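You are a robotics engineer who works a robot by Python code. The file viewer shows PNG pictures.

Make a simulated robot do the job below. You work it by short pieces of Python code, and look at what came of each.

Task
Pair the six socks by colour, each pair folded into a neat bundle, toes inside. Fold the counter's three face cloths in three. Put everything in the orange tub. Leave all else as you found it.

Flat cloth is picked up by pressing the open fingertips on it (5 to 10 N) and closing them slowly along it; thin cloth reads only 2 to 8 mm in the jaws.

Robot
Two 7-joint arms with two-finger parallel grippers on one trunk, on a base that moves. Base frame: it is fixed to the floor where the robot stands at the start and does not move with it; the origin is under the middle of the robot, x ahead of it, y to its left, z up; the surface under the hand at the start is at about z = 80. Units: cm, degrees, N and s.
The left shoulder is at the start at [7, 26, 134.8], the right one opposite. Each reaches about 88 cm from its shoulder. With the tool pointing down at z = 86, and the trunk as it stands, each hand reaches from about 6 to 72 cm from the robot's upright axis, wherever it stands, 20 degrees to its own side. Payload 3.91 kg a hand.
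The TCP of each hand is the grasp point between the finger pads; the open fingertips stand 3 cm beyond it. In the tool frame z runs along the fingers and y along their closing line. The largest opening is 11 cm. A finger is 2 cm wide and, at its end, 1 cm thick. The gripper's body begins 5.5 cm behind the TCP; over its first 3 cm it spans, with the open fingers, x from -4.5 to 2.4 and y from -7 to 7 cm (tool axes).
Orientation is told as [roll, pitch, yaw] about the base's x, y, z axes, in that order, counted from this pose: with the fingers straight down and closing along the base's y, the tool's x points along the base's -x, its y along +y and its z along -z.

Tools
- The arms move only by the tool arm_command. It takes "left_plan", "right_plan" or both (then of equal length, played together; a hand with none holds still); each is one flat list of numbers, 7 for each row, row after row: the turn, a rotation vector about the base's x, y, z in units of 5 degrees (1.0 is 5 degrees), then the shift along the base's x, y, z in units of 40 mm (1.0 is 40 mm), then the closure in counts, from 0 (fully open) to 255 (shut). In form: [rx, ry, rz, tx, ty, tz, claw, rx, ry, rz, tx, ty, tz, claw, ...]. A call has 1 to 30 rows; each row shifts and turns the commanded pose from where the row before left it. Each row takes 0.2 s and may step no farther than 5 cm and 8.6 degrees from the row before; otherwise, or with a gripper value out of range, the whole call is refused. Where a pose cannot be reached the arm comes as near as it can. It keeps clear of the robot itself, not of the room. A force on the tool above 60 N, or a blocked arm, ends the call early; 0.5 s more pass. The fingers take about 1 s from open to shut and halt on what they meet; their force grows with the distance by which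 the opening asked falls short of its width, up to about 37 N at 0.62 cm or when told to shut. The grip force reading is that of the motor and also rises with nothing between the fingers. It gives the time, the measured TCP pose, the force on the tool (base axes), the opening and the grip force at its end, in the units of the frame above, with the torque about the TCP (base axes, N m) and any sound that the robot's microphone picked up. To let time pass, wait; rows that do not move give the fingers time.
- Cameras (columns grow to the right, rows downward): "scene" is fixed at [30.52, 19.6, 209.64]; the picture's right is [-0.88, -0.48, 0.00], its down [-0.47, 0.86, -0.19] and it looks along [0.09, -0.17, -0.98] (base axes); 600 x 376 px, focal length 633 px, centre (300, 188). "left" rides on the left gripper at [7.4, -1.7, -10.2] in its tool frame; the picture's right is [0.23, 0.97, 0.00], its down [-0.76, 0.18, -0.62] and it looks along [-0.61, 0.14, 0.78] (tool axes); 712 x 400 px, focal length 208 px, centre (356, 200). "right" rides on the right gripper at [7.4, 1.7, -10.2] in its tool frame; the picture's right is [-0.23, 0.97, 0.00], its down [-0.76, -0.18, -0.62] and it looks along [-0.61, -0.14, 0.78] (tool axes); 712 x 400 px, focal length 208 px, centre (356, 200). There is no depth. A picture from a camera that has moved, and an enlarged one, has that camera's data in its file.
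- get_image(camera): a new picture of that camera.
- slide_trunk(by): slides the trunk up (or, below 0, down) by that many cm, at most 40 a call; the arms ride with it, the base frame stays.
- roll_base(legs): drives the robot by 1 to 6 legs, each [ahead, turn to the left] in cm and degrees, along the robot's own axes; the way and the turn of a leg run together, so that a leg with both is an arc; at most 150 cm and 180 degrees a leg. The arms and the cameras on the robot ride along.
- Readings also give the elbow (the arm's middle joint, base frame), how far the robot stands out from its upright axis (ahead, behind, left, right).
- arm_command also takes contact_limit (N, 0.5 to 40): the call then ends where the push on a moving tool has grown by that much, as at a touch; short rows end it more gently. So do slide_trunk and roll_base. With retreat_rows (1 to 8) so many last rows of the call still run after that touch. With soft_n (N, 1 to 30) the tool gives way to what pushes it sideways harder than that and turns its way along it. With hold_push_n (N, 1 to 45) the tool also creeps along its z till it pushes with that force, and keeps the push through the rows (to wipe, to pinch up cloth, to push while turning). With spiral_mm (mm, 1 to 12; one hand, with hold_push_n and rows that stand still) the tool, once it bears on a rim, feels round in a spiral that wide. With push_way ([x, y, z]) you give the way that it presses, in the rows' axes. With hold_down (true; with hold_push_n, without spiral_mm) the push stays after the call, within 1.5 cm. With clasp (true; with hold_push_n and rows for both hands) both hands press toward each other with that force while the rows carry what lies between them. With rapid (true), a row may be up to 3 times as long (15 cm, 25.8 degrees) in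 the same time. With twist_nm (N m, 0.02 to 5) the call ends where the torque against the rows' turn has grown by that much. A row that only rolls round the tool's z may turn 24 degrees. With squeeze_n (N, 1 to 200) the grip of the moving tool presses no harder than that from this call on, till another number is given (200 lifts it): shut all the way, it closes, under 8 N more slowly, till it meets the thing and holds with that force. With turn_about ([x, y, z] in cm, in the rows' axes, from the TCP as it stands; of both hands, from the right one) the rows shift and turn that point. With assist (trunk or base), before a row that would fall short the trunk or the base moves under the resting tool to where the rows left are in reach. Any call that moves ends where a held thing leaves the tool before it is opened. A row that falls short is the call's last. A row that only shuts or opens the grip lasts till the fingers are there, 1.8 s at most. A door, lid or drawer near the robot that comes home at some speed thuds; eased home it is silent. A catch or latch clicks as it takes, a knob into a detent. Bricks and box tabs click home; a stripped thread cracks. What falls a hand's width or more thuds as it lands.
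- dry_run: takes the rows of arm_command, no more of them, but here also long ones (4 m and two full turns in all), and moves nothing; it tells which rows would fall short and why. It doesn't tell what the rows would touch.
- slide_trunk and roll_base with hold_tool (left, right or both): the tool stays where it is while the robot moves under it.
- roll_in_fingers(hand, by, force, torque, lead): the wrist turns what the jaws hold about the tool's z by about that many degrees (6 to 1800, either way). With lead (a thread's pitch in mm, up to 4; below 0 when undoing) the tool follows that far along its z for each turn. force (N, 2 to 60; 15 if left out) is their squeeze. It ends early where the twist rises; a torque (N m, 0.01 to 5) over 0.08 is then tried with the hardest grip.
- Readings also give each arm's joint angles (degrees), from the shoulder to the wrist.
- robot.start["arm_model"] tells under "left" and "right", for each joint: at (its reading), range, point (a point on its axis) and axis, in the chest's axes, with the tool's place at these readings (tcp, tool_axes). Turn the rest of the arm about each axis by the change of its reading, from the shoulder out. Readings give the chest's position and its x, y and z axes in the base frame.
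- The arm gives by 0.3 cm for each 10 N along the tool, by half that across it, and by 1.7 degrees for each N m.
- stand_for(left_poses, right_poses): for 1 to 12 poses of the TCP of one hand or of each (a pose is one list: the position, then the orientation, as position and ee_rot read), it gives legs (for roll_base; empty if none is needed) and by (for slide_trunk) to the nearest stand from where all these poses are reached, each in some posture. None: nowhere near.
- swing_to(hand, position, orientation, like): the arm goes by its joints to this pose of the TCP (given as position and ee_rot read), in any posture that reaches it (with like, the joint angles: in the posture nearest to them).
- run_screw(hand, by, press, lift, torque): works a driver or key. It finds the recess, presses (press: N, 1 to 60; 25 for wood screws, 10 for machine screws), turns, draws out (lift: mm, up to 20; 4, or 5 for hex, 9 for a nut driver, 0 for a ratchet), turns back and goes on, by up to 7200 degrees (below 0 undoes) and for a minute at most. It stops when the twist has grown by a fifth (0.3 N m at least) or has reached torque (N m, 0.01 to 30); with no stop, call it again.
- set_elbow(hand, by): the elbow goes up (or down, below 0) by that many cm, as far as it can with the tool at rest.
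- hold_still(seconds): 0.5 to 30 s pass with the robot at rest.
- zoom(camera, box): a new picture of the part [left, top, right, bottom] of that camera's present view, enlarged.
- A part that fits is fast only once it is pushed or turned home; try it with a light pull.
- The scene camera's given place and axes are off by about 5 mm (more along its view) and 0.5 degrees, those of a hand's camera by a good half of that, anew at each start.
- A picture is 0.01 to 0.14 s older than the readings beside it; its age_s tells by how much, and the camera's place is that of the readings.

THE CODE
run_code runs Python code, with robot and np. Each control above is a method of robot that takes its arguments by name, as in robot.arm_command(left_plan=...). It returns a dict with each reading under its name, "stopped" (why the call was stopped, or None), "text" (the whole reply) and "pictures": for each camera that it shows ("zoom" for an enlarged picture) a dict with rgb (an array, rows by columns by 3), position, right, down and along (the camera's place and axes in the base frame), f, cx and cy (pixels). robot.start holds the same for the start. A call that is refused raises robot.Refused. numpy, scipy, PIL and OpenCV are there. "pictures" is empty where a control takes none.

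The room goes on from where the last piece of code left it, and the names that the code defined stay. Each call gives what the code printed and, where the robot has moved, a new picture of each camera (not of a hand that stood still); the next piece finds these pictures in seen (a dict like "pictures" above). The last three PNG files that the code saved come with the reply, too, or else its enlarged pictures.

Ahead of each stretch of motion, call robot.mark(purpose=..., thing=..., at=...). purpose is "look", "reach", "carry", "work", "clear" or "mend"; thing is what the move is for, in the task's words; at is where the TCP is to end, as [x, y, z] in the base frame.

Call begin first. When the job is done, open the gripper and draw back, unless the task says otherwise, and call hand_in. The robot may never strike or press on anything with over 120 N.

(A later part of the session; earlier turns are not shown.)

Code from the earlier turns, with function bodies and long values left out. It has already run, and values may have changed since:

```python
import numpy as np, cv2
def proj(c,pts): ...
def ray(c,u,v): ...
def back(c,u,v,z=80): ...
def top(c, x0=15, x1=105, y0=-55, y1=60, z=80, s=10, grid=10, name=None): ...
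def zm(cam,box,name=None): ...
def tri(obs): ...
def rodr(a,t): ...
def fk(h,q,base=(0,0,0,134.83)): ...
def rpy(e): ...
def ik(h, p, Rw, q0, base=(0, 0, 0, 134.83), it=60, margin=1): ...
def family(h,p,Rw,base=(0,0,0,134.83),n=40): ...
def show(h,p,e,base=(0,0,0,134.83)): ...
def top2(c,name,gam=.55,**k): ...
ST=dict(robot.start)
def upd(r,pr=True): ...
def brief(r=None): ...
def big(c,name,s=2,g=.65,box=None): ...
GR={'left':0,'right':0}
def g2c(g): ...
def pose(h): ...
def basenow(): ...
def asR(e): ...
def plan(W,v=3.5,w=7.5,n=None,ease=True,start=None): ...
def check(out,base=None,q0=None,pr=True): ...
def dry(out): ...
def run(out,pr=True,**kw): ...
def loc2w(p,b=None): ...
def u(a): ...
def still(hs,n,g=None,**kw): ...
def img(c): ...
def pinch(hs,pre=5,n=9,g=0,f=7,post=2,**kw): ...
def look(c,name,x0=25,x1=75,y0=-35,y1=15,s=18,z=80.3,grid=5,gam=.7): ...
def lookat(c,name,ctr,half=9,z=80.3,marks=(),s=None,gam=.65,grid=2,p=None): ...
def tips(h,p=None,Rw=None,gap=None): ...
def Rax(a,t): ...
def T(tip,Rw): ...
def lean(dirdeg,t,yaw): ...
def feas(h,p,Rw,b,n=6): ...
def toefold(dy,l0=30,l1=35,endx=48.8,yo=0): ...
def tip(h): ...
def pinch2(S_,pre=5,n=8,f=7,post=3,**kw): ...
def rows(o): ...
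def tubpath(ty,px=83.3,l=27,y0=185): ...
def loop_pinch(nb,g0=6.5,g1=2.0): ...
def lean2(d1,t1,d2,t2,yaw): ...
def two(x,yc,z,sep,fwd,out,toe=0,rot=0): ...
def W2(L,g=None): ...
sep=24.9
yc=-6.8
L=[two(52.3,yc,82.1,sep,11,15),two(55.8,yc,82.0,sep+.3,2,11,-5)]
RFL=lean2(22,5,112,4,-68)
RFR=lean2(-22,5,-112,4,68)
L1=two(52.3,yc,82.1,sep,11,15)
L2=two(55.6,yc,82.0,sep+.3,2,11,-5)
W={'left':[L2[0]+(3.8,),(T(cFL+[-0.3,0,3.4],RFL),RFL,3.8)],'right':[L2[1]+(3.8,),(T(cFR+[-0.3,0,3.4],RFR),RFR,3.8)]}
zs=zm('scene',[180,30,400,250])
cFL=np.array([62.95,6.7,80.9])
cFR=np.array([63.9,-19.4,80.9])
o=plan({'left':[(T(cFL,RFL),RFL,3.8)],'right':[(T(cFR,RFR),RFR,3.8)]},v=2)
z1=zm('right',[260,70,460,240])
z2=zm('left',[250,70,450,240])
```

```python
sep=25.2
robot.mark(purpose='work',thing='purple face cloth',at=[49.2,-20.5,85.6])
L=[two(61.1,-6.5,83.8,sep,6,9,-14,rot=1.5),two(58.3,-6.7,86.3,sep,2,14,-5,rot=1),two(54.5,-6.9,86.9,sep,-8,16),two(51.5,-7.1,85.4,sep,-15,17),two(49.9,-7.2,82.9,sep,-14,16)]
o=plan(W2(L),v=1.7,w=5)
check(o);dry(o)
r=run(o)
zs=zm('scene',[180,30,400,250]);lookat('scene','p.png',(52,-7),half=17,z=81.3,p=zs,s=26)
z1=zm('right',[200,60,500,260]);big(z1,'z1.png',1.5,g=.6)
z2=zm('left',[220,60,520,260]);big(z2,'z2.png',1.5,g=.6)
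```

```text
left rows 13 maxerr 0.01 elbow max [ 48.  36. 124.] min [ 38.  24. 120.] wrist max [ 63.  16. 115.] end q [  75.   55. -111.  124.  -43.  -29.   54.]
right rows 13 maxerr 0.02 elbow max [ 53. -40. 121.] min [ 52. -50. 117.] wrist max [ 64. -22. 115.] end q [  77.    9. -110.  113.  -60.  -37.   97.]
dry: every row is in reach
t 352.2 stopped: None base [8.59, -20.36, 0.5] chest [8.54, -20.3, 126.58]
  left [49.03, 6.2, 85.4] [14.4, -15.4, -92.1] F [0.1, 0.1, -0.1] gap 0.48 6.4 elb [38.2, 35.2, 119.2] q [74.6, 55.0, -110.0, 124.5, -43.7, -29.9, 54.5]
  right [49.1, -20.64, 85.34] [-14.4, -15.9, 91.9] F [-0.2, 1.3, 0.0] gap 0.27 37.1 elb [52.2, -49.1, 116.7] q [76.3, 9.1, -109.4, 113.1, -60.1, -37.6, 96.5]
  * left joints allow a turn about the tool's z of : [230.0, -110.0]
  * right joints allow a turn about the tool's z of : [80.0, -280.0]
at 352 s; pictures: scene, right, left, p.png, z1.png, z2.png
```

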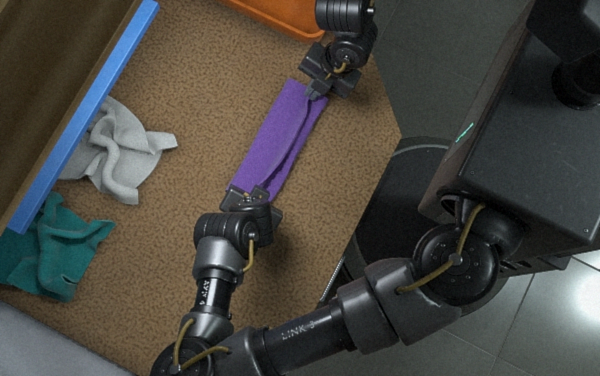

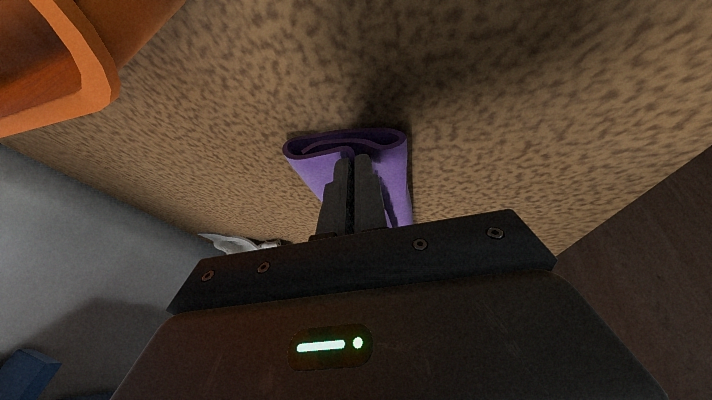

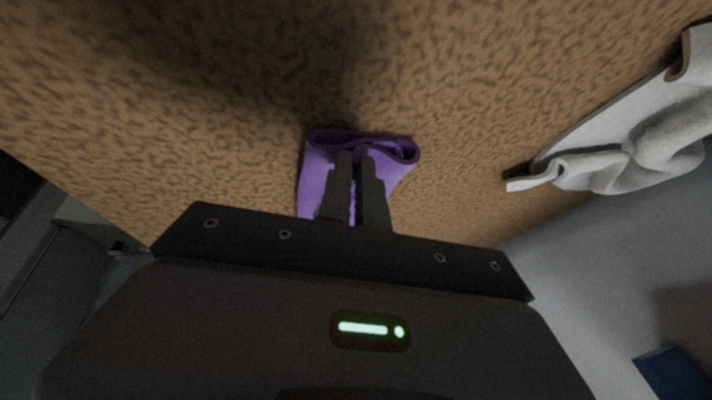

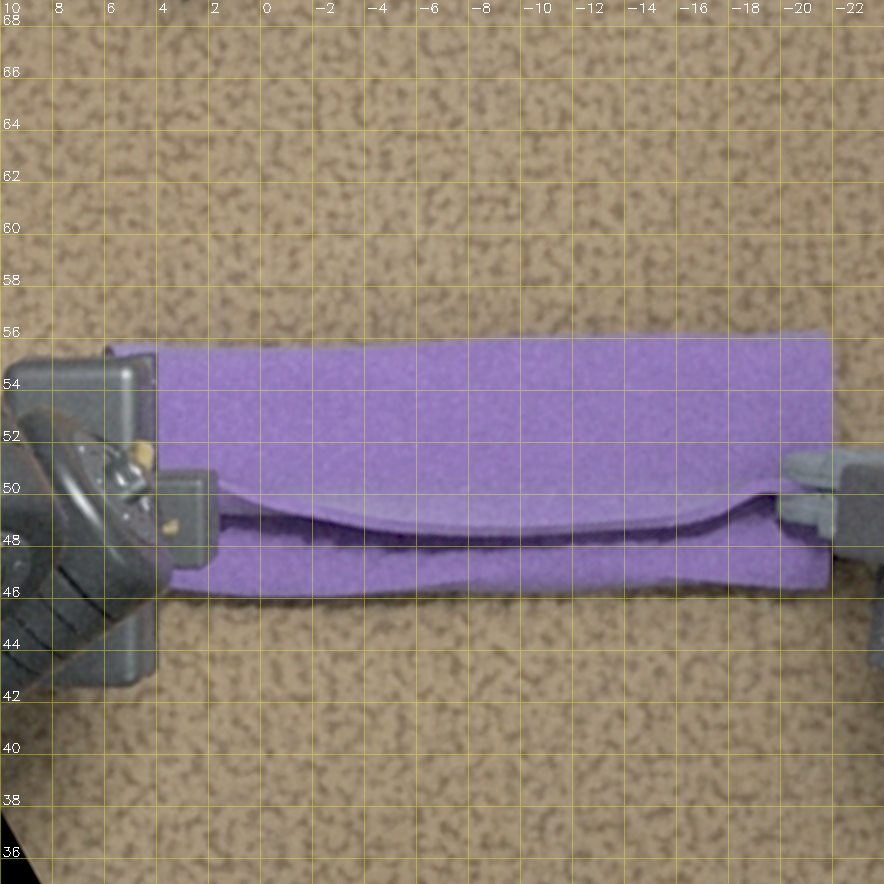

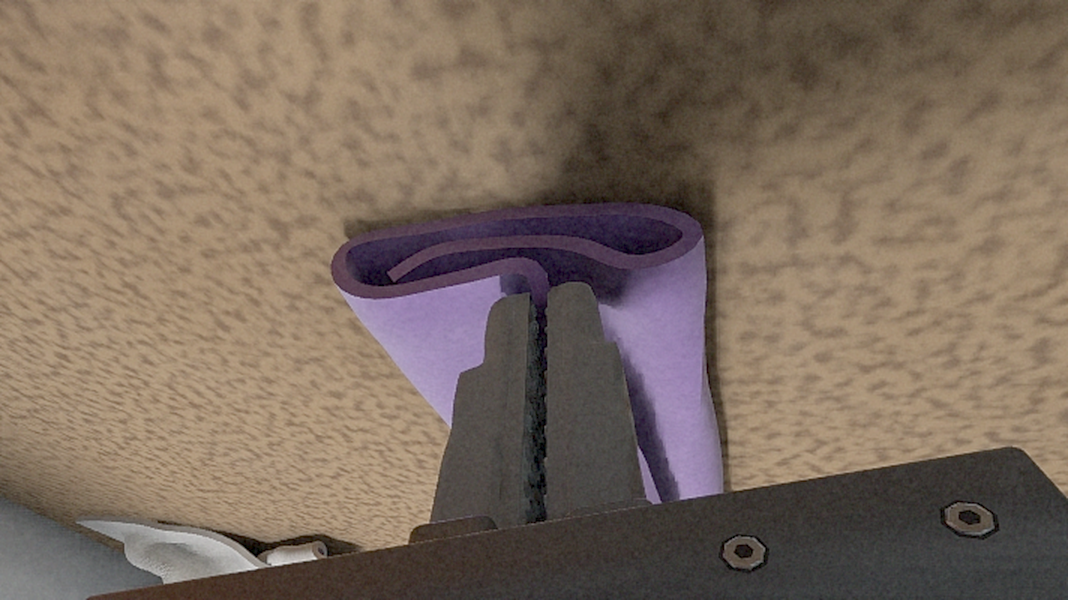

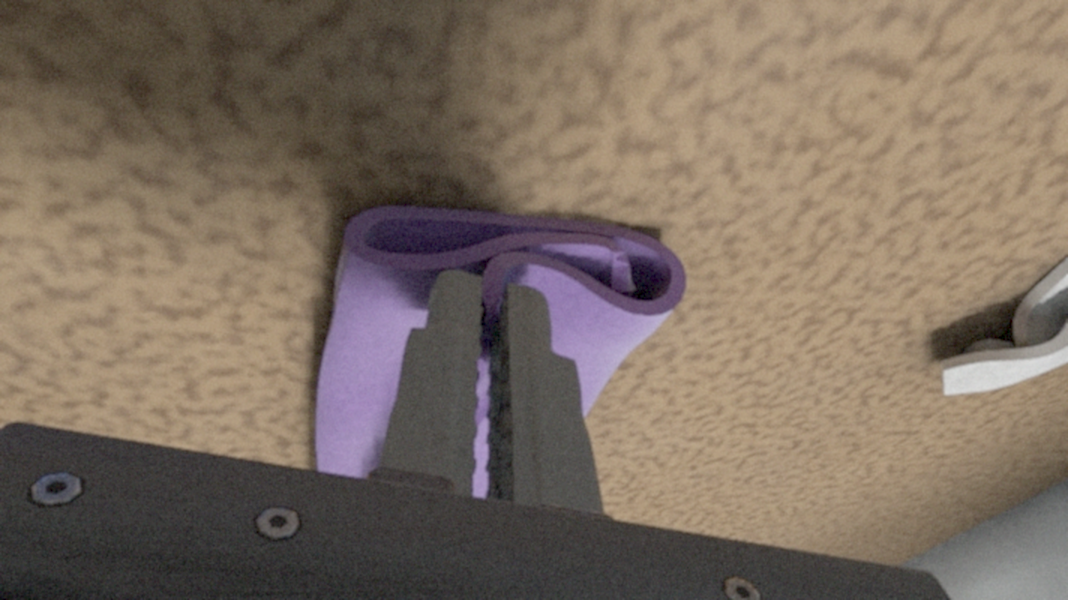

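```python
def pairpose(cx,cy,z,sep,rot,fwd,out,wl=(0,0)):
    e=u(90+rot);c=np.array([cx,cy,z],float)
    Rl_=lean(0,0,0);res=[]
    for sg,yw in((1,-90),(-1,90)):
        v=fwd*u(rot)+out*sg*e+np.array([wl[0],wl[1],0])
        Rw=lean(np.degrees(np.arctan2(v[1],v[0])),np.linalg.norm(v),yw+rot)
        res.append((T(c+sg*e*sep/2,Rw),Rw))
    return res
import itertools
def seg(a,b,c,d):
    best=99
    for s_ in np.linspace(0,1,12):
        p=a+(b-a)*s_;t_=np.clip((p-c)@(d-c)/((d-c)@(d-c)),0,1);best=min(best,np.linalg.norm(p-c-(d-c)*t_))
    return best
def evalpair(P,B):
    o=[]
    for h,(p,Rw) in zip(('left','right'),P):
        e,q,pts=feas(h,p,Rw,B,n=4);o.append((e,q,pts,p))
    ch=lambda x:[x[2][3],x[2][4],x[2][5],x[3]]
    A,Bc=ch(o[0]),ch(o[1])
    dmin=min(seg(A[i],A[i+1],Bc[j],Bc[j+1]) for i in range(3) for j in range(3))
    return round(o[0][0],1),round(o[1][0],1),round(dmin,1),o
for rot,ys in((-90,(-53.5,-45,-36.5)),(90,(-50.5,-42,-33.5))):
    for B in [(8.6,-20.4,-20,126.5),(8.6,-20.4,-30,126.5),(14,-23,-25,126.5),(14,-23,-35,120),(18,-26,-30,120),(18,-26,-40,120)]:
        print(rot,B,[evalpair(pairpose(69.3,y,82.5,16,rot,0,6,(-8,0)),B)[:3] for y in ys])
```

```text
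-90 (8.6, -20.4, -20, 126.5) [(np.float64(9.6), np.float64(0.0), np.float64(16.2)), (np.float64(5.1), np.float64(0.0), np.float64(12.1)), (np.float64(2.3), np.float64(0.0), np.float64(11.9))]
-90 (8.6, -20.4, -30, 126.5) [(np.float64(7.2), np.float64(0.0), np.float64(13.3)), (np.float64(2.6), np.float64(0.0), np.float64(12.4)), (np.float64(0.0), np.float64(0.0), np.float64(14.9))]
-90 (14, -23, -25, 126.5) [(np.float64(3.9), np.float64(0.0), np.float64(14.3)), (np.float64(0.1), np.float64(0.0), np.float64(12.3)), (np.float64(0.0), np.float64(0.0), np.float64(16.0))]
-90 (14, -23, -35, 120) [(np.float64(0.1), np.float64(0.0), np.float64(13.6)), (np.float64(0.0), np.float64(0.0), np.float64(16.6)), (np.float64(0.0), np.float64(0.0), np.float64(16.6))]
-90 (18, -26, -30, 120) [(np.float64(0.0), np.float64(0.0), np.float64(15.7)), (np.float64(0.0), np.float64(0.0), np.float64(16.6)), (np.float64(0.0), np.float64(0.0), np.float64(16.6))]
-90 (18, -26, -40, 120) [(np.float64(0.0), np.float64(0.0), np.float64(16.6)), (np.float64(0.0), np.float64(0.0), np.float64(16.6)), (np.float64(0.0), np.float64(1.6), np.float64(16.6))]
90 (8.6, -20.4, -20, 126.5) [(np.float64(1.1), np.float64(4.6), np.float64(6.9)), (np.float64(0.7), np.float64(5.3), np.float64(2.0)), (np.float64(3.2), np.float64(7.3), np.float64(7.3))]
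90 (8.6, -20.4, -30, 126.5) [(np.float64(0.0), np.float64(8.8), np.float64(2.1)), (np.float64(3.7), np.float64(10.3), np.float64(8.4)), (np.float64(5.2), np.float64(16.3), np.float64(13.2))]
90 (14, -23, -25, 126.5) [(np.float64(0.0), np.float64(2.7), np.float64(0.2)), (np.float64(5.7), np.float64(5.0), np.float64(7.0)), (np.float64(6.8), np.float64(8.5), np.float64(14.6))]
90 (14, -23, -35, 120) [(np.float64(8.3), np.float64(7.3), np.float64(0.7)), (np.float64(10.3), np.float64(9.9), np.float64(8.7)), (np.float64(10.6), np.float64(12.5), np.float64(12.1))]
90 (18, -26, -30, 120) [(np.float64(9.9), np.float64(3.2), np.float64(2.6)), (np.float64(11.4), np.float64(5.2), np.float64(12.0)), (np.float64(11.4), np.float64(9.3), np.float64(14.1))]
90 (18, -26, -40, 120) [(np.float64(12.0), np.float64(7.6), np.float64(10.5)), (np.float64(12.6), np.float64(11.5), np.float64(13.1)), (np.float64(11.9), np.float64(14.4), np.float64(13.8))]
at 352 s; pictures: none, as the robot has not moved
```

```python
yc=-7.2
r=run(plan(W2([two(48.7,yc,83.0,sep,-13,15)]),n=2,ease=False),pr=False)
robot.mark(purpose='clear',thing='purple face cloth',at=[47,-20,86])
r=run(plan(W2([two(47.2,yc,83.0,sep,-10,14)],[3.8]),n=4,ease=False),pr=False)
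Pa=two(45.8,yc,83.6,sep,-4,11);Pb=two(48,yc,86.3,23,0,7)
Pc=pairpose(54.0,-7.4,85.2,16.5,0,9,5,(0,-6))
Pg=pairpose(54.0,-7.4,81.2,16.5,0,9,5,(0,-6))
robot.mark(purpose='reach',thing='folded purple face cloth',at=[float(x) for x in Pg[1][0]])
o=plan(W2([Pa,Pb,Pc],[3.8,4.4,5.0]),v=2.2,w=6)
check(o);dry(o)
```

```text
left rows 8 maxerr 0.0 elbow max [ 50.  35. 124.] min [ 39.  20. 120.] wrist max [ 58.  14. 116.] end q [  87.   26. -112.  101.  -71.    2.   73.]
right rows 8 maxerr 0.0 elbow max [ 53. -43. 121.] min [ 52. -48. 117.] wrist max [ 58. -21. 116.] end q [  82.    1. -104.   83.  -66.    4.   83.]
dry: every row is in reach
at 354 s; pictures: scene, right, left
```

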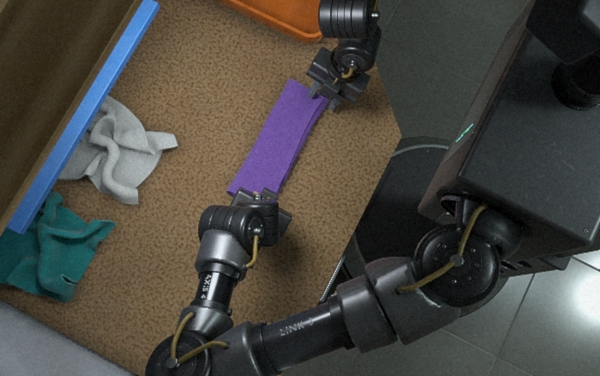

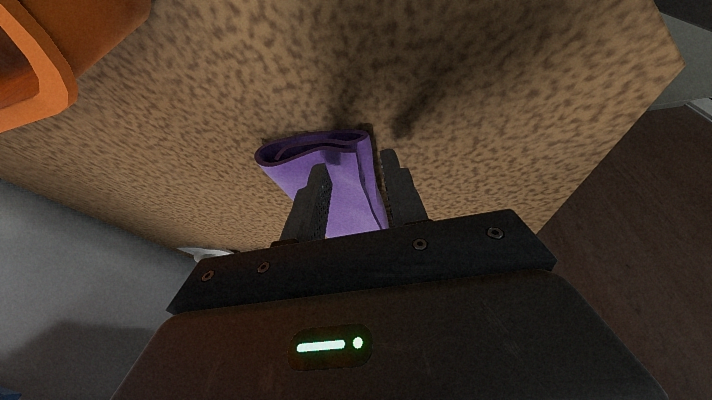

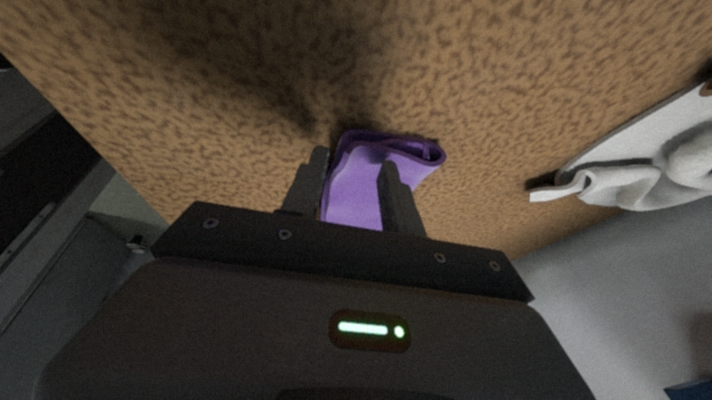

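```python
Pb=two(48.6,yc,86.0,23,-2,9)
Pc=pairpose(53.6,-7.4,85.0,16.5,0,10,5,(0,-6))
Pg=pairpose(53.6,-7.4,81.3,16.5,0,10,5,(0,-6))
o=plan(W2([Pb,Pc],[4.3,4.8]),v=2.2,w=6)
r=run(o)
zs=zm('scene',[180,30,400,250]);lookat('scene','p.png',(52,-7),half=17,z=81.3,p=zs,s=26)
z1=zm('right',[240,20,500,230]);z2=zm('left',[210,20,470,230])
lookat('right','r2.png',(51,-16),half=7,z=81.2,marks=tips('right',*Pg[1],4.8),p=z1,s=45)
lookat('left','l2.png',(51,1),half=7,z=81.2,marks=tips('left',*Pg[0],4.8),p=z2,s=45)
```

```text
t 356.3 stopped: None base [8.59, -20.36, 0.5] chest [8.52, -20.26, 126.52]
  left [54.14, 0.8, 87.93] [-10.1, 1.3, -90.5] F [0.0, 0.5, -0.4] gap 4.8 0.1 elb [50.5, 19.9, 123.8] q [87.5, 25.9, -113.0, 100.7, -70.8, 2.7, 73.4]
  right [54.2, -16.21, 88.01] [10.2, -11.1, 89.4] F [-0.4, -0.1, -0.1] gap 4.71 0.1 elb [53.0, -43.2, 120.2] q [81.5, 0.3, -103.8, 82.5, -65.5, 4.9, 82.1]
  * left joints allow a turn about the tool's z of : [250.0, -100.0]
  * right joints allow a turn about the tool's z of : [90.0, -280.0]
at 356 s; pictures: scene, right, left, p.png, r2.png, l2.png
```

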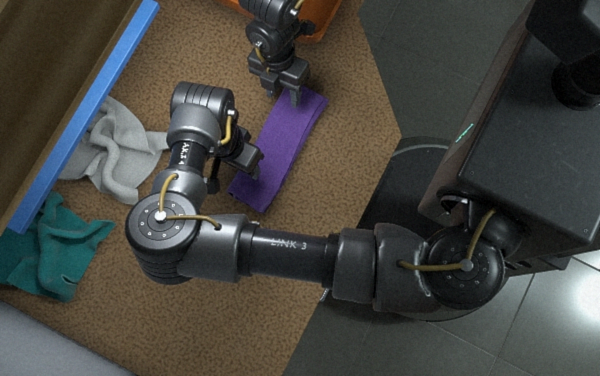

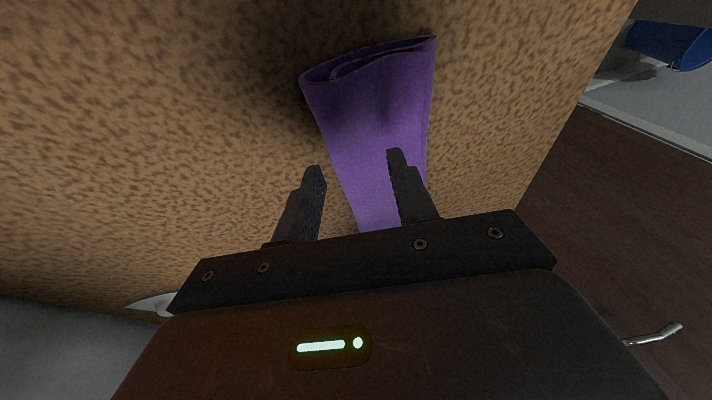

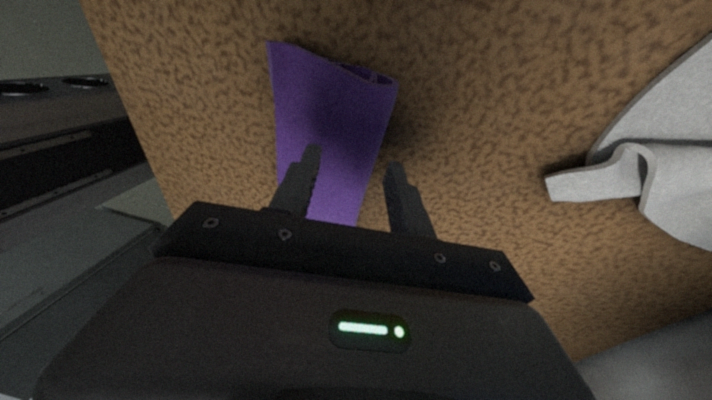

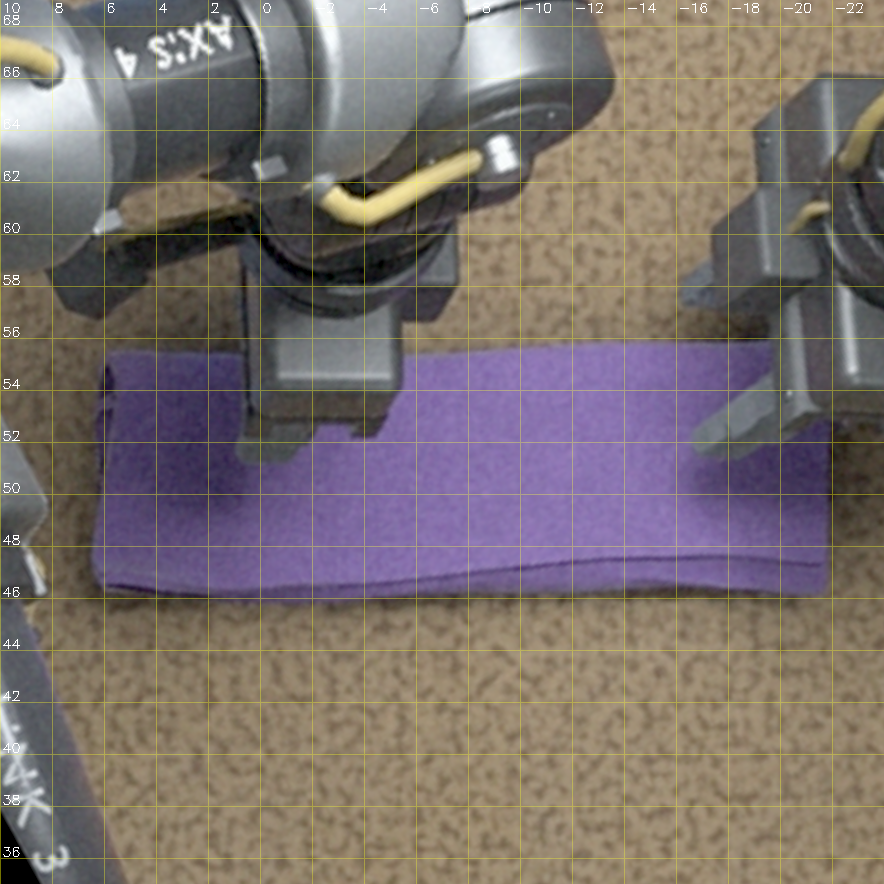

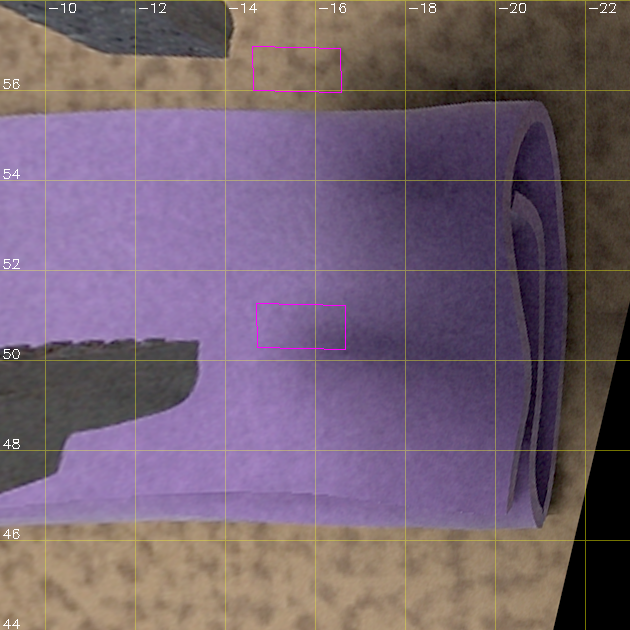

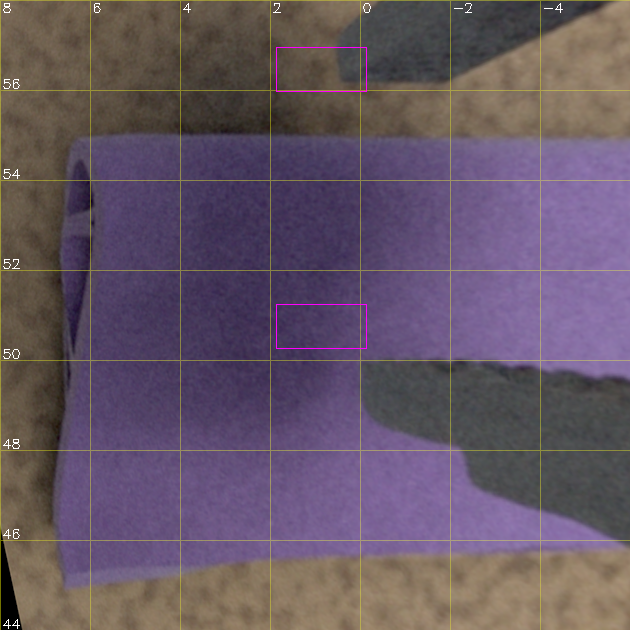

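```python
def loop_pinch2(dirs,g0,g1=1.8,f=5,sq=12):
    n=7;pre=3;pl={};pl2={}
    for h,dg in dirs.items():
        d_=u(dg)
        cs=np.r_[np.full(pre,GR[h]),np.linspace(GR[h],g2c(g1),n+1)[1:].round()]
        A=np.zeros((len(cs),7));A[:,6]=cs;s_=(g0-g1)/2+0.1
        A[pre:,3:6]=np.array([d_[0]*s_,d_[1]*s_,0.2])/n/4
        pl[h+'_plan']=[float(x) for x in A.ravel()];GR[h]=cs[-1]
        A=np.zeros((4,7));A[:,6]=255;A[:3,3:6]=np.array([d_[0]*.3,d_[1]*.3,0.05])/3/4
        pl2[h+'_plan']=[float(x) for x in A.ravel()]
    r=upd(robot.arm_command(**pl,hold_push_n=f,push_way=[0,0,-1]),False)
    if r['stopped']: print(r['stopped']);return r
    r=upd(robot.arm_command(**pl2,squeeze_n=sq))
    for h in dirs: GR[h]=255
    return r
Pm=pairpose(53.1,-7.4,83.5,16.5,1.7,9,5,(0,-6))
Pg=pairpose(53.1,-7.4,81.4,16.5,1.7,9,5,(0,-6))
r=run(plan(W2([Pm,Pg],[5.6,5.6]),v=1.6),pr=False)
r=loop_pinch2({'left':181.7,'right':181.7},5.6)
print(tip('left'),tip('right'))
z1=zm('right',[240,20,500,230]);big(z1,'z1.png',1.3,g=.6)
z2=zm('left',[210,20,470,230]);big(z2,'z2.png',1.3,g=.6)
```

```text
t 361.8 stopped: None base [8.59, -20.36, 0.5] chest [8.51, -20.31, 126.52]
  left [51.07, 0.68, 83.84] [-8.6, 0.6, -88.3] F [2.0, -0.6, 4.0] gap 1.35 10.2 elb [49.6, 20.9, 120.4] q [81.8, 27.4, -113.4, 104.3, -67.8, -5.3, 77.2]
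  right [51.49, -16.29, 83.8] [8.5, -11.0, 90.7] F [1.8, 1.3, 5.5] gap 0.9 13.0 elb [52.3, -43.3, 116.9] q [76.6, 0.3, -105.7, 85.0, -63.1, -2.3, 82.3]
  * left joints allow a turn about the tool's z of : [260.0, -90.0]
  * right joints allow a turn about the tool's z of : [100.0, -270.0]
[50.62066992  0.69774    80.8738935 ] [ 51.03968833 -15.72932024  80.88746543]
at 362 s; pictures: scene, right, left, z1.png, z2.png
```

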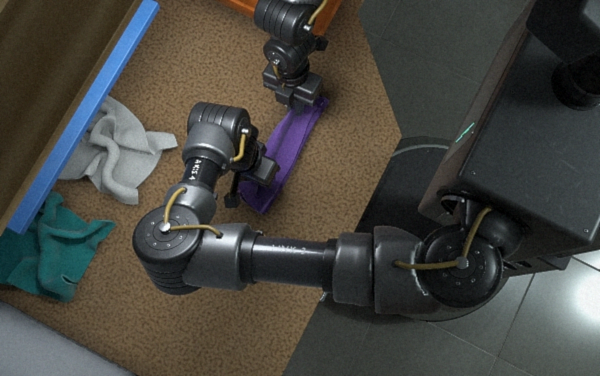

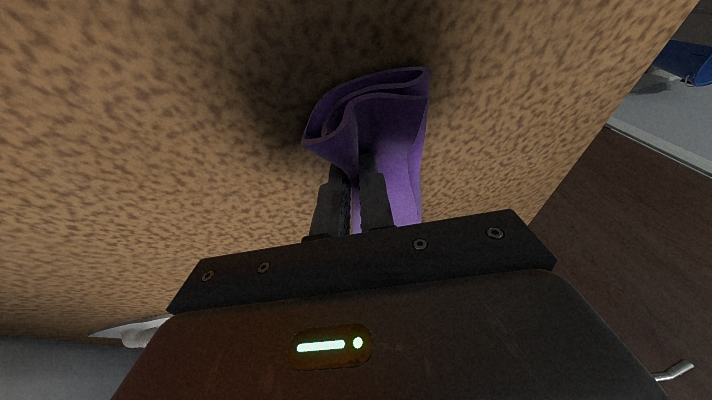

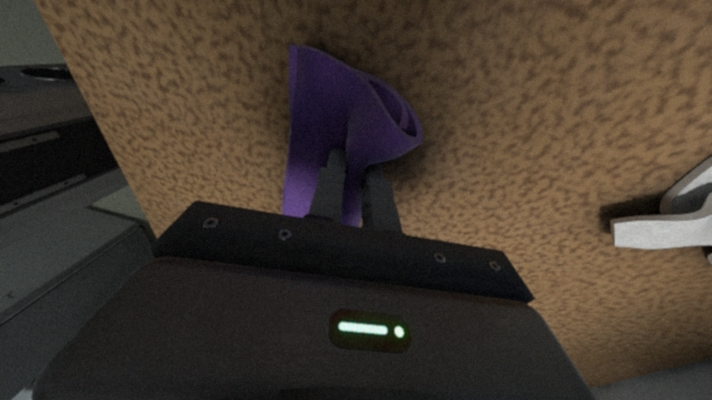

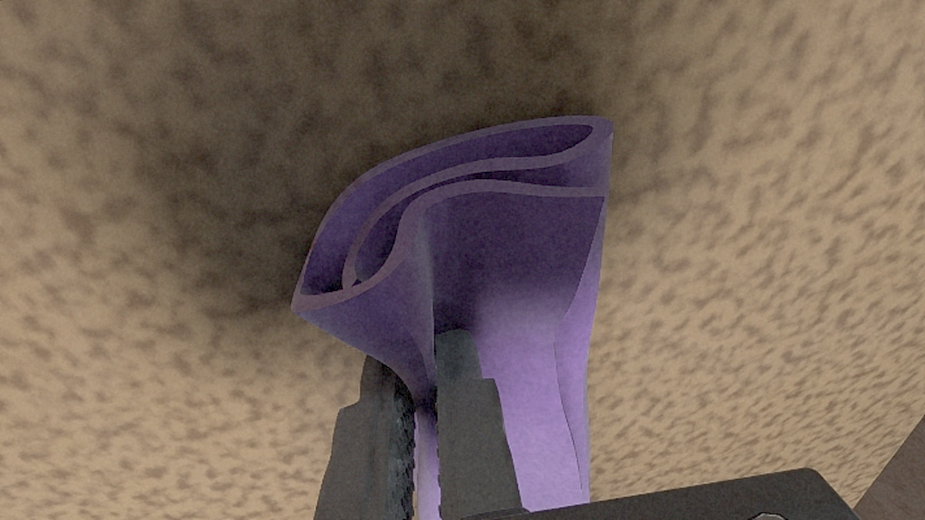

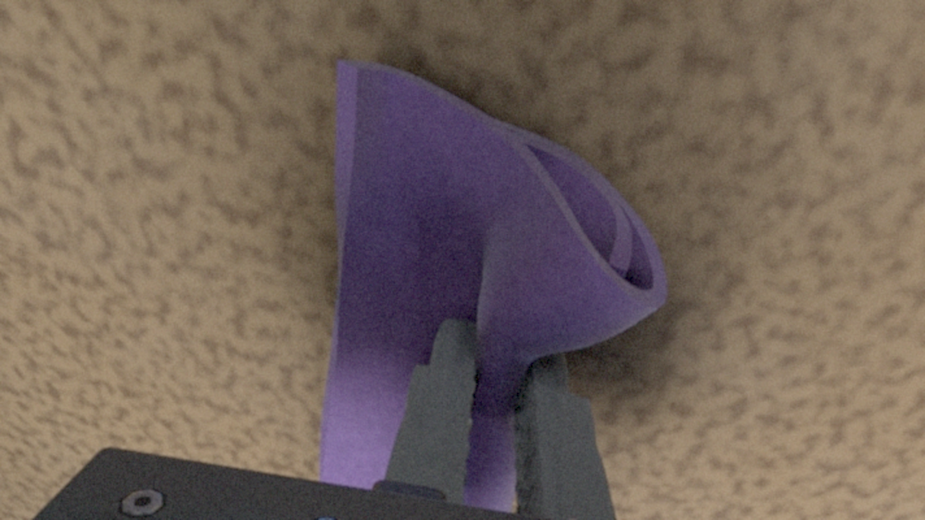

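```python
def tubpair(y,z,fwd=0,cx=69.2,dz=0,rot=-90,l=17,out=3):
    P=pairpose(cx,y,z,16.45,rot,fwd,out,(-l,0))
    P[0]=(P[0][0]+[0,0,dz],P[0][1]);return P
for B in [(17.1,-23,-34.5,126.5),(17.3,-22.7,-29.5,126.5),(19,-23.4,-34.5,126.5)]:
    print(B)
    for y,z,fw in [(-49,91.5,10),(-53,82.5,12),(-45,82.5,12),(-36.5,82.5,12),(-32,91,10)]:
        el,er,dm,oo=evalpair(tubpair(y,z,fw,l=19),B)
        j5=oo[0][2][4]
        print('  ',y,z,el,er,dm,'Lq',oo[0][1].round(0),'Rq',oo[1][1].round(0),'Lelb',oo[0][2][3].round(0),'crit',round(j5[0]+.486*(j5[2]-80),1))
```

```text
(17.1, -23, -34.5, 126.5)
   -49 91.5 0.0 0.0 14.7 Lq [ 101.  -11. -144.   61.  -59.   23.   18.] Rq [  86.   11. -101.  101.  -57.  -18.  142.] Lelb [ 63. -34. 131.] crit 85.3
   -53 82.5 1.4 0.0 14.4 Lq [  80.  -20. -144.   25.  -65.   23.    1.] Rq [  77.   15. -106.   91.  -45.  -17.  125.] Lelb [ 57. -37. 118.] crit 80.2
   -45 82.5 0.0 0.0 15.5 Lq [  91.   -8. -144.   59.  -58.   14.   17.] Rq [  76.    6. -106.   93.  -49.  -24.  134.] Lelb [ 64. -33. 125.] crit 82.1
   -36.5 82.5 0.0 0.0 16.1 Lq [  96.    3. -144.   82.  -55.    3.   24.] Rq [  74.   -5. -106.   91.  -52.  -28.  143.] Lelb [ 69. -27. 128.] crit 83.7
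   -32 91 0.0 0.0 16.1 Lq [ 106.   15. -136.  100.  -63.   -2.   25.] Rq [  84.  -13. -101.   96.  -64.  -24.  160.] Lelb [ 72. -20. 134.] crit 88.5
(17.3, -22.7, -29.5, 126.5)
   -49 91.5 0.0 0.0 13.8 Lq [  97.  -19. -144.   47.  -63.   27.   10.] Rq [  87.   17. -102.  107.  -58.  -20.  145.] Lelb [ 60. -33. 128.] crit 84.6
   -53 82.5 3.6 0.0 16.1 Lq [  85.  -20. -144.   37.  -56.   20.    8.] Rq [  77.   22. -106.   97.  -45.  -20.  127.] Lelb [ 59. -33. 121.] crit 81.0
   -45 82.5 0.0 0.0 14.6 Lq [  87.  -16. -144.   46.  -61.   18.   10.] Rq [  76.   13. -106.   99.  -49.  -27.  137.] Lelb [ 61. -32. 122.] crit 81.5
   -36.5 82.5 0.0 0.0 15.2 Lq [  95.   -4. -144.   75.  -55.    7.   21.] Rq [  75.    1. -106.   97.  -53.  -31.  147.] Lelb [ 67. -26. 127.] crit 83.2
   -32 91 0.0 0.0 15.7 Lq [ 105.    7. -136.   94.  -61.    2.   23.] Rq [  85.   -8. -101.  102.  -66.  -27.  165.] Lelb [ 70. -19. 134.] crit 88.0
(19, -23.4, -34.5, 126.5)
   -49 91.5 0.0 0.0 14.9 Lq [ 102.  -11. -142.   66.  -59.   21.   22.] Rq [  86.   12. -101.  106.  -58.  -20.  145.] Lelb [ 65. -34. 132.] crit 85.7
   -53 82.5 0.8 0.0 14.8 Lq [  82.  -20. -144.   31.  -65.   22.    5.] Rq [  77.   17. -106.   96.  -46.  -20.  127.] Lelb [ 59. -37. 119.] crit 80.7
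   -45 82.5 0.0 0.0 15.5 Lq [  92.   -8. -144.   65.  -57.   12.   22.] Rq [  75.    7. -106.   98.  -49.  -26.  136.] Lelb [ 66. -33. 126.] crit 82.4
   -36.5 82.5 0.0 0.0 16.0 Lq [  96.    3. -142.   86.  -57.    0.   27.] Rq [  74.   -4. -106.   95.  -53.  -31.  145.] Lelb [ 71. -27. 128.] crit 84.0
   -32 91 0.0 0.0 16.1 Lq [ 106.   15. -134.  104.  -64.   -3.   29.] Rq [  84.  -13. -101.  100.  -66.  -26.  164.] Lelb [ 74. -20. 134.] crit 88.7
at 362 s; pictures: none, as the robot has not moved
```

```python
za=zm('scene',[0,0,200,260]);big(za,'a.png',2.0,g=.6)
zb=zm('scene',[40,60,120,140]);big(zb,'b.png',1.6,g=.6)
raw=top(za,x0=84,x1=104,y0=-10,y1=10,z=80.5,s=20,grid=0)
prof=raw.astype(float).mean(1)
for i in range(0,len(prof),4): print(round(104-(i+.5)/20,2),prof[i].round(0),end=' | ')
```

```text
103.97 [48. 40. 24.] | 103.78 [49. 40. 24.] | 103.58 [49. 40. 24.] | 103.38 [50. 41. 25.] | 103.17 [50. 41. 25.] | 102.97 [50. 41. 25.] | 102.78 [50. 41. 25.] | 102.58 [50. 41. 25.] | 102.38 [50. 41. 25.] | 102.17 [51. 42. 26.] | 101.97 [51. 43. 27.] | 101.78 [53. 44. 28.] | 101.58 [54. 45. 29.] | 101.38 [55. 46. 30.] | 101.17 [55. 47. 31.] | 100.97 [56. 48. 31.] | 100.78 [57. 49. 32.] | 100.58 [58. 50. 33.] | 100.38 [58. 50. 34.] | 100.17 [58. 51. 34.] | 99.97 [59. 52. 35.] | 99.78 [60. 53. 36.] | 99.58 [61. 53. 36.] | 99.38 [61. 54. 37.] | 99.17 [62. 54. 37.] | 98.97 [62. 55. 37.] | 98.78 [62. 54. 37.] | 98.58 [62. 54. 37.] | 98.38 [61. 54. 37.] | 98.17 [61. 53. 37.] | 97.97 [60. 53. 36.] | 97.78 [60. 52. 35.] | 97.58 [59. 51. 34.] | 97.38 [59. 51. 34.] | 97.17 [58. 50. 33.] | 96.97 [57. 49. 32.] | 96.78 [56. 48. 31.] | 96.58 [55. 46. 30.] | 96.38 [54. 46. 29.] | 96.17 [53. 45. 28.] | 95.97 [52. 44. 27.] | 95.78 [52. 43. 27.] | 95.58 [51. 42. 26.] | 95.38 [51. 42.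 25.] | 95.17 [51. 42. 26.] | 94.97 [51. 42. 26.] | 94.78 [51. 42. 26.] | 94.58 [52. 43. 27.] | 94.38 [60. 52. 34.] | 94.17 [70. 61. 43.] | 93.97 [76. 65. 46.] | 93.78 [76. 65. 44.] | 93.58 [76. 64. 43.] | 93.38 [79. 67. 46.] | 93.17 [82. 70. 49.] | 92.97 [83. 73. 54.] | 92.78 [82. 79. 72.] | 92.58 [ 85.  98. 117.] | 92.38 [ 85. 118. 163.] | 92.17 [ 83. 132. 194.] | 91.97 [ 79. 134. 201.] | 91.78 [ 79. 135. 203.] | 91.58 [ 80. 136. 204.] | 91.38 [ 80. 136. 204.] | 91.17 [ 81. 137. 206.] | 90.97 [ 81. 137. 206.] | 90.78 [ 82. 139. 207.] | 90.58 [ 82. 139. 208.] | 90.38 [ 83. 140. 209.] | 90.17 [ 82. 140. 210.] | 89.97 [ 82. 139. 209.] | 89.78 [ 89. 145. 214.] | 89.58 [ 98. 152. 219.] | 89.38 [ 86. 138. 204.] | 89.17 [ 67. 116. 179.] | 88.97 [ 55.  99. 160.] | 88.78 [ 58.  98. 155.] | 88.58 [ 62.  94. 141.] | 88.38 [ 65.  82. 110.] | 88.17 [76. 80. 88.] | 87.97 [81. 79. 74.] | 87.78 [81. 78. 70.] | 87.58 [82. 79. 70.] | 87.38 [84. 80. 71.] | 87.17 [83. 79. 70.] | 86.97 [88. 85. 76.] | 86.78 [93. 90. 82.] | 86.58 [95. 91. 83.] | 86.38 [97. 94. 85.] | 86.17 [101.  97.  88.] | 85.97 [103. 100.  90.] | 85.78 [105. 101.  92.] | 85.58 [105. 101.  91.] | 85.38 [104. 100.  90.] | 85.17 [103.  99.  89.] | 84.97 [103.  99.  89.] | 84.78 [105. 101.  91.] | 84.58 [107. 102.  91.] | 84.38 [106. 102.  91.] | 84.17 [106. 102.  91.] |
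at 362 s; pictures: a.png, b.png
```

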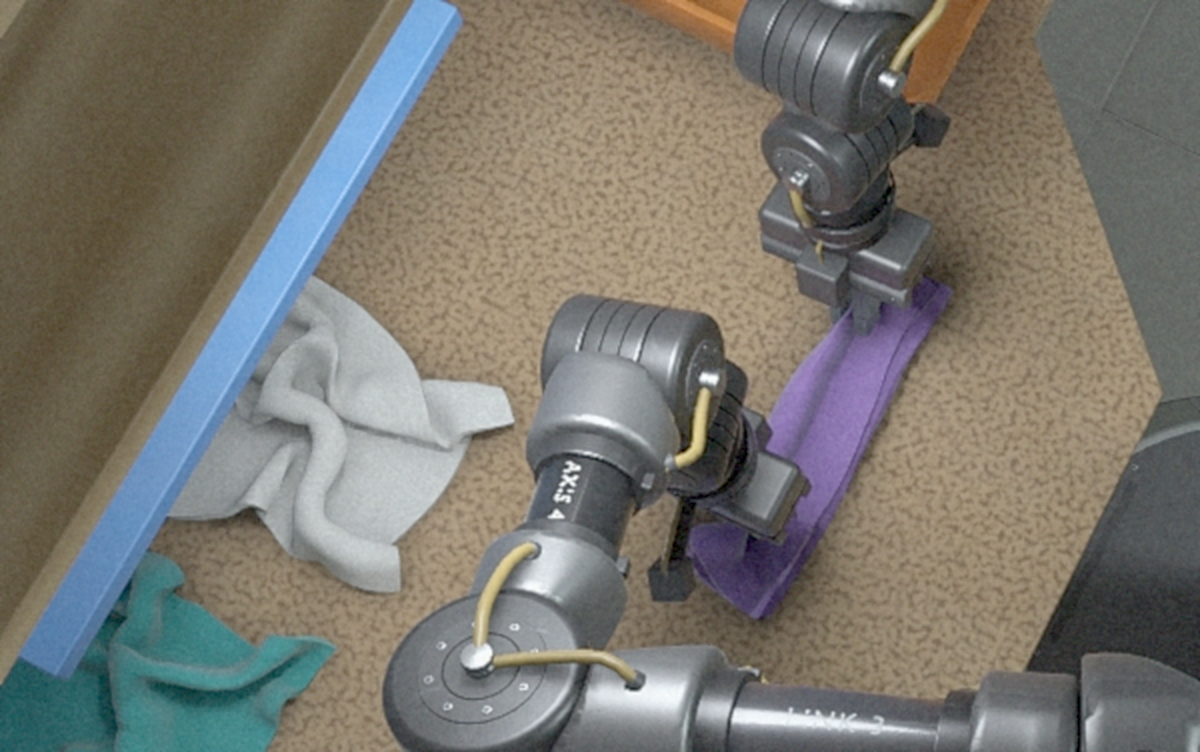

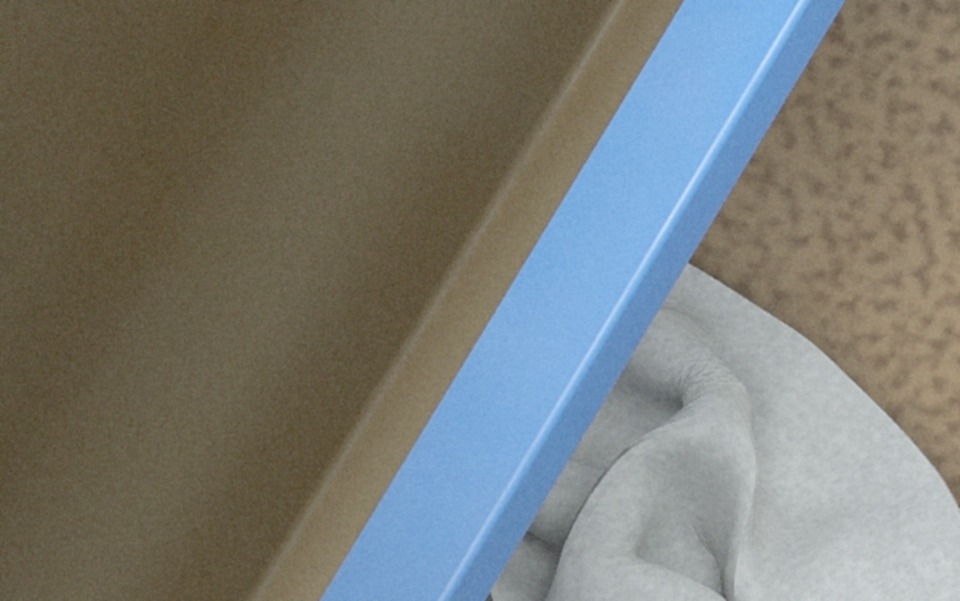

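```python
print(ST['time'],tip('left'),tip('right'))
zb=zm('scene',[0,0,60,60]);big(zb,'b.png',1.6,g=.6)
ps=img('scene')
for uv in [(0,0),(10,0),(0,17),(20,0),(0,345),(200,0)]:
    r_=ray(ps,*uv);print(uv,back(ps,*uv,80.5).round(1),round(-r_[0]/r_[2],3))
pl=img('left');big(pl,'l.png',2,g=.5)
```

```text
361.8 [50.62066992  0.69774    80.8738935 ] [ 51.03968833 -15.72932024  80.88746543]
(0, 0) [120.8  -7.3  80.5] 0.699
(10, 0) [118.9  -8.4  80.5] 0.684
(0, 17) [118.6  -4.   80.5] 0.682
(20, 0) [117.   -9.4  80.5] 0.67
(0, 345) [79.4 54.2 80.5] 0.378
(200, 0) [ 82.2 -28.6  80.5] 0.4
at 362 s; pictures: b.png, l.png
```

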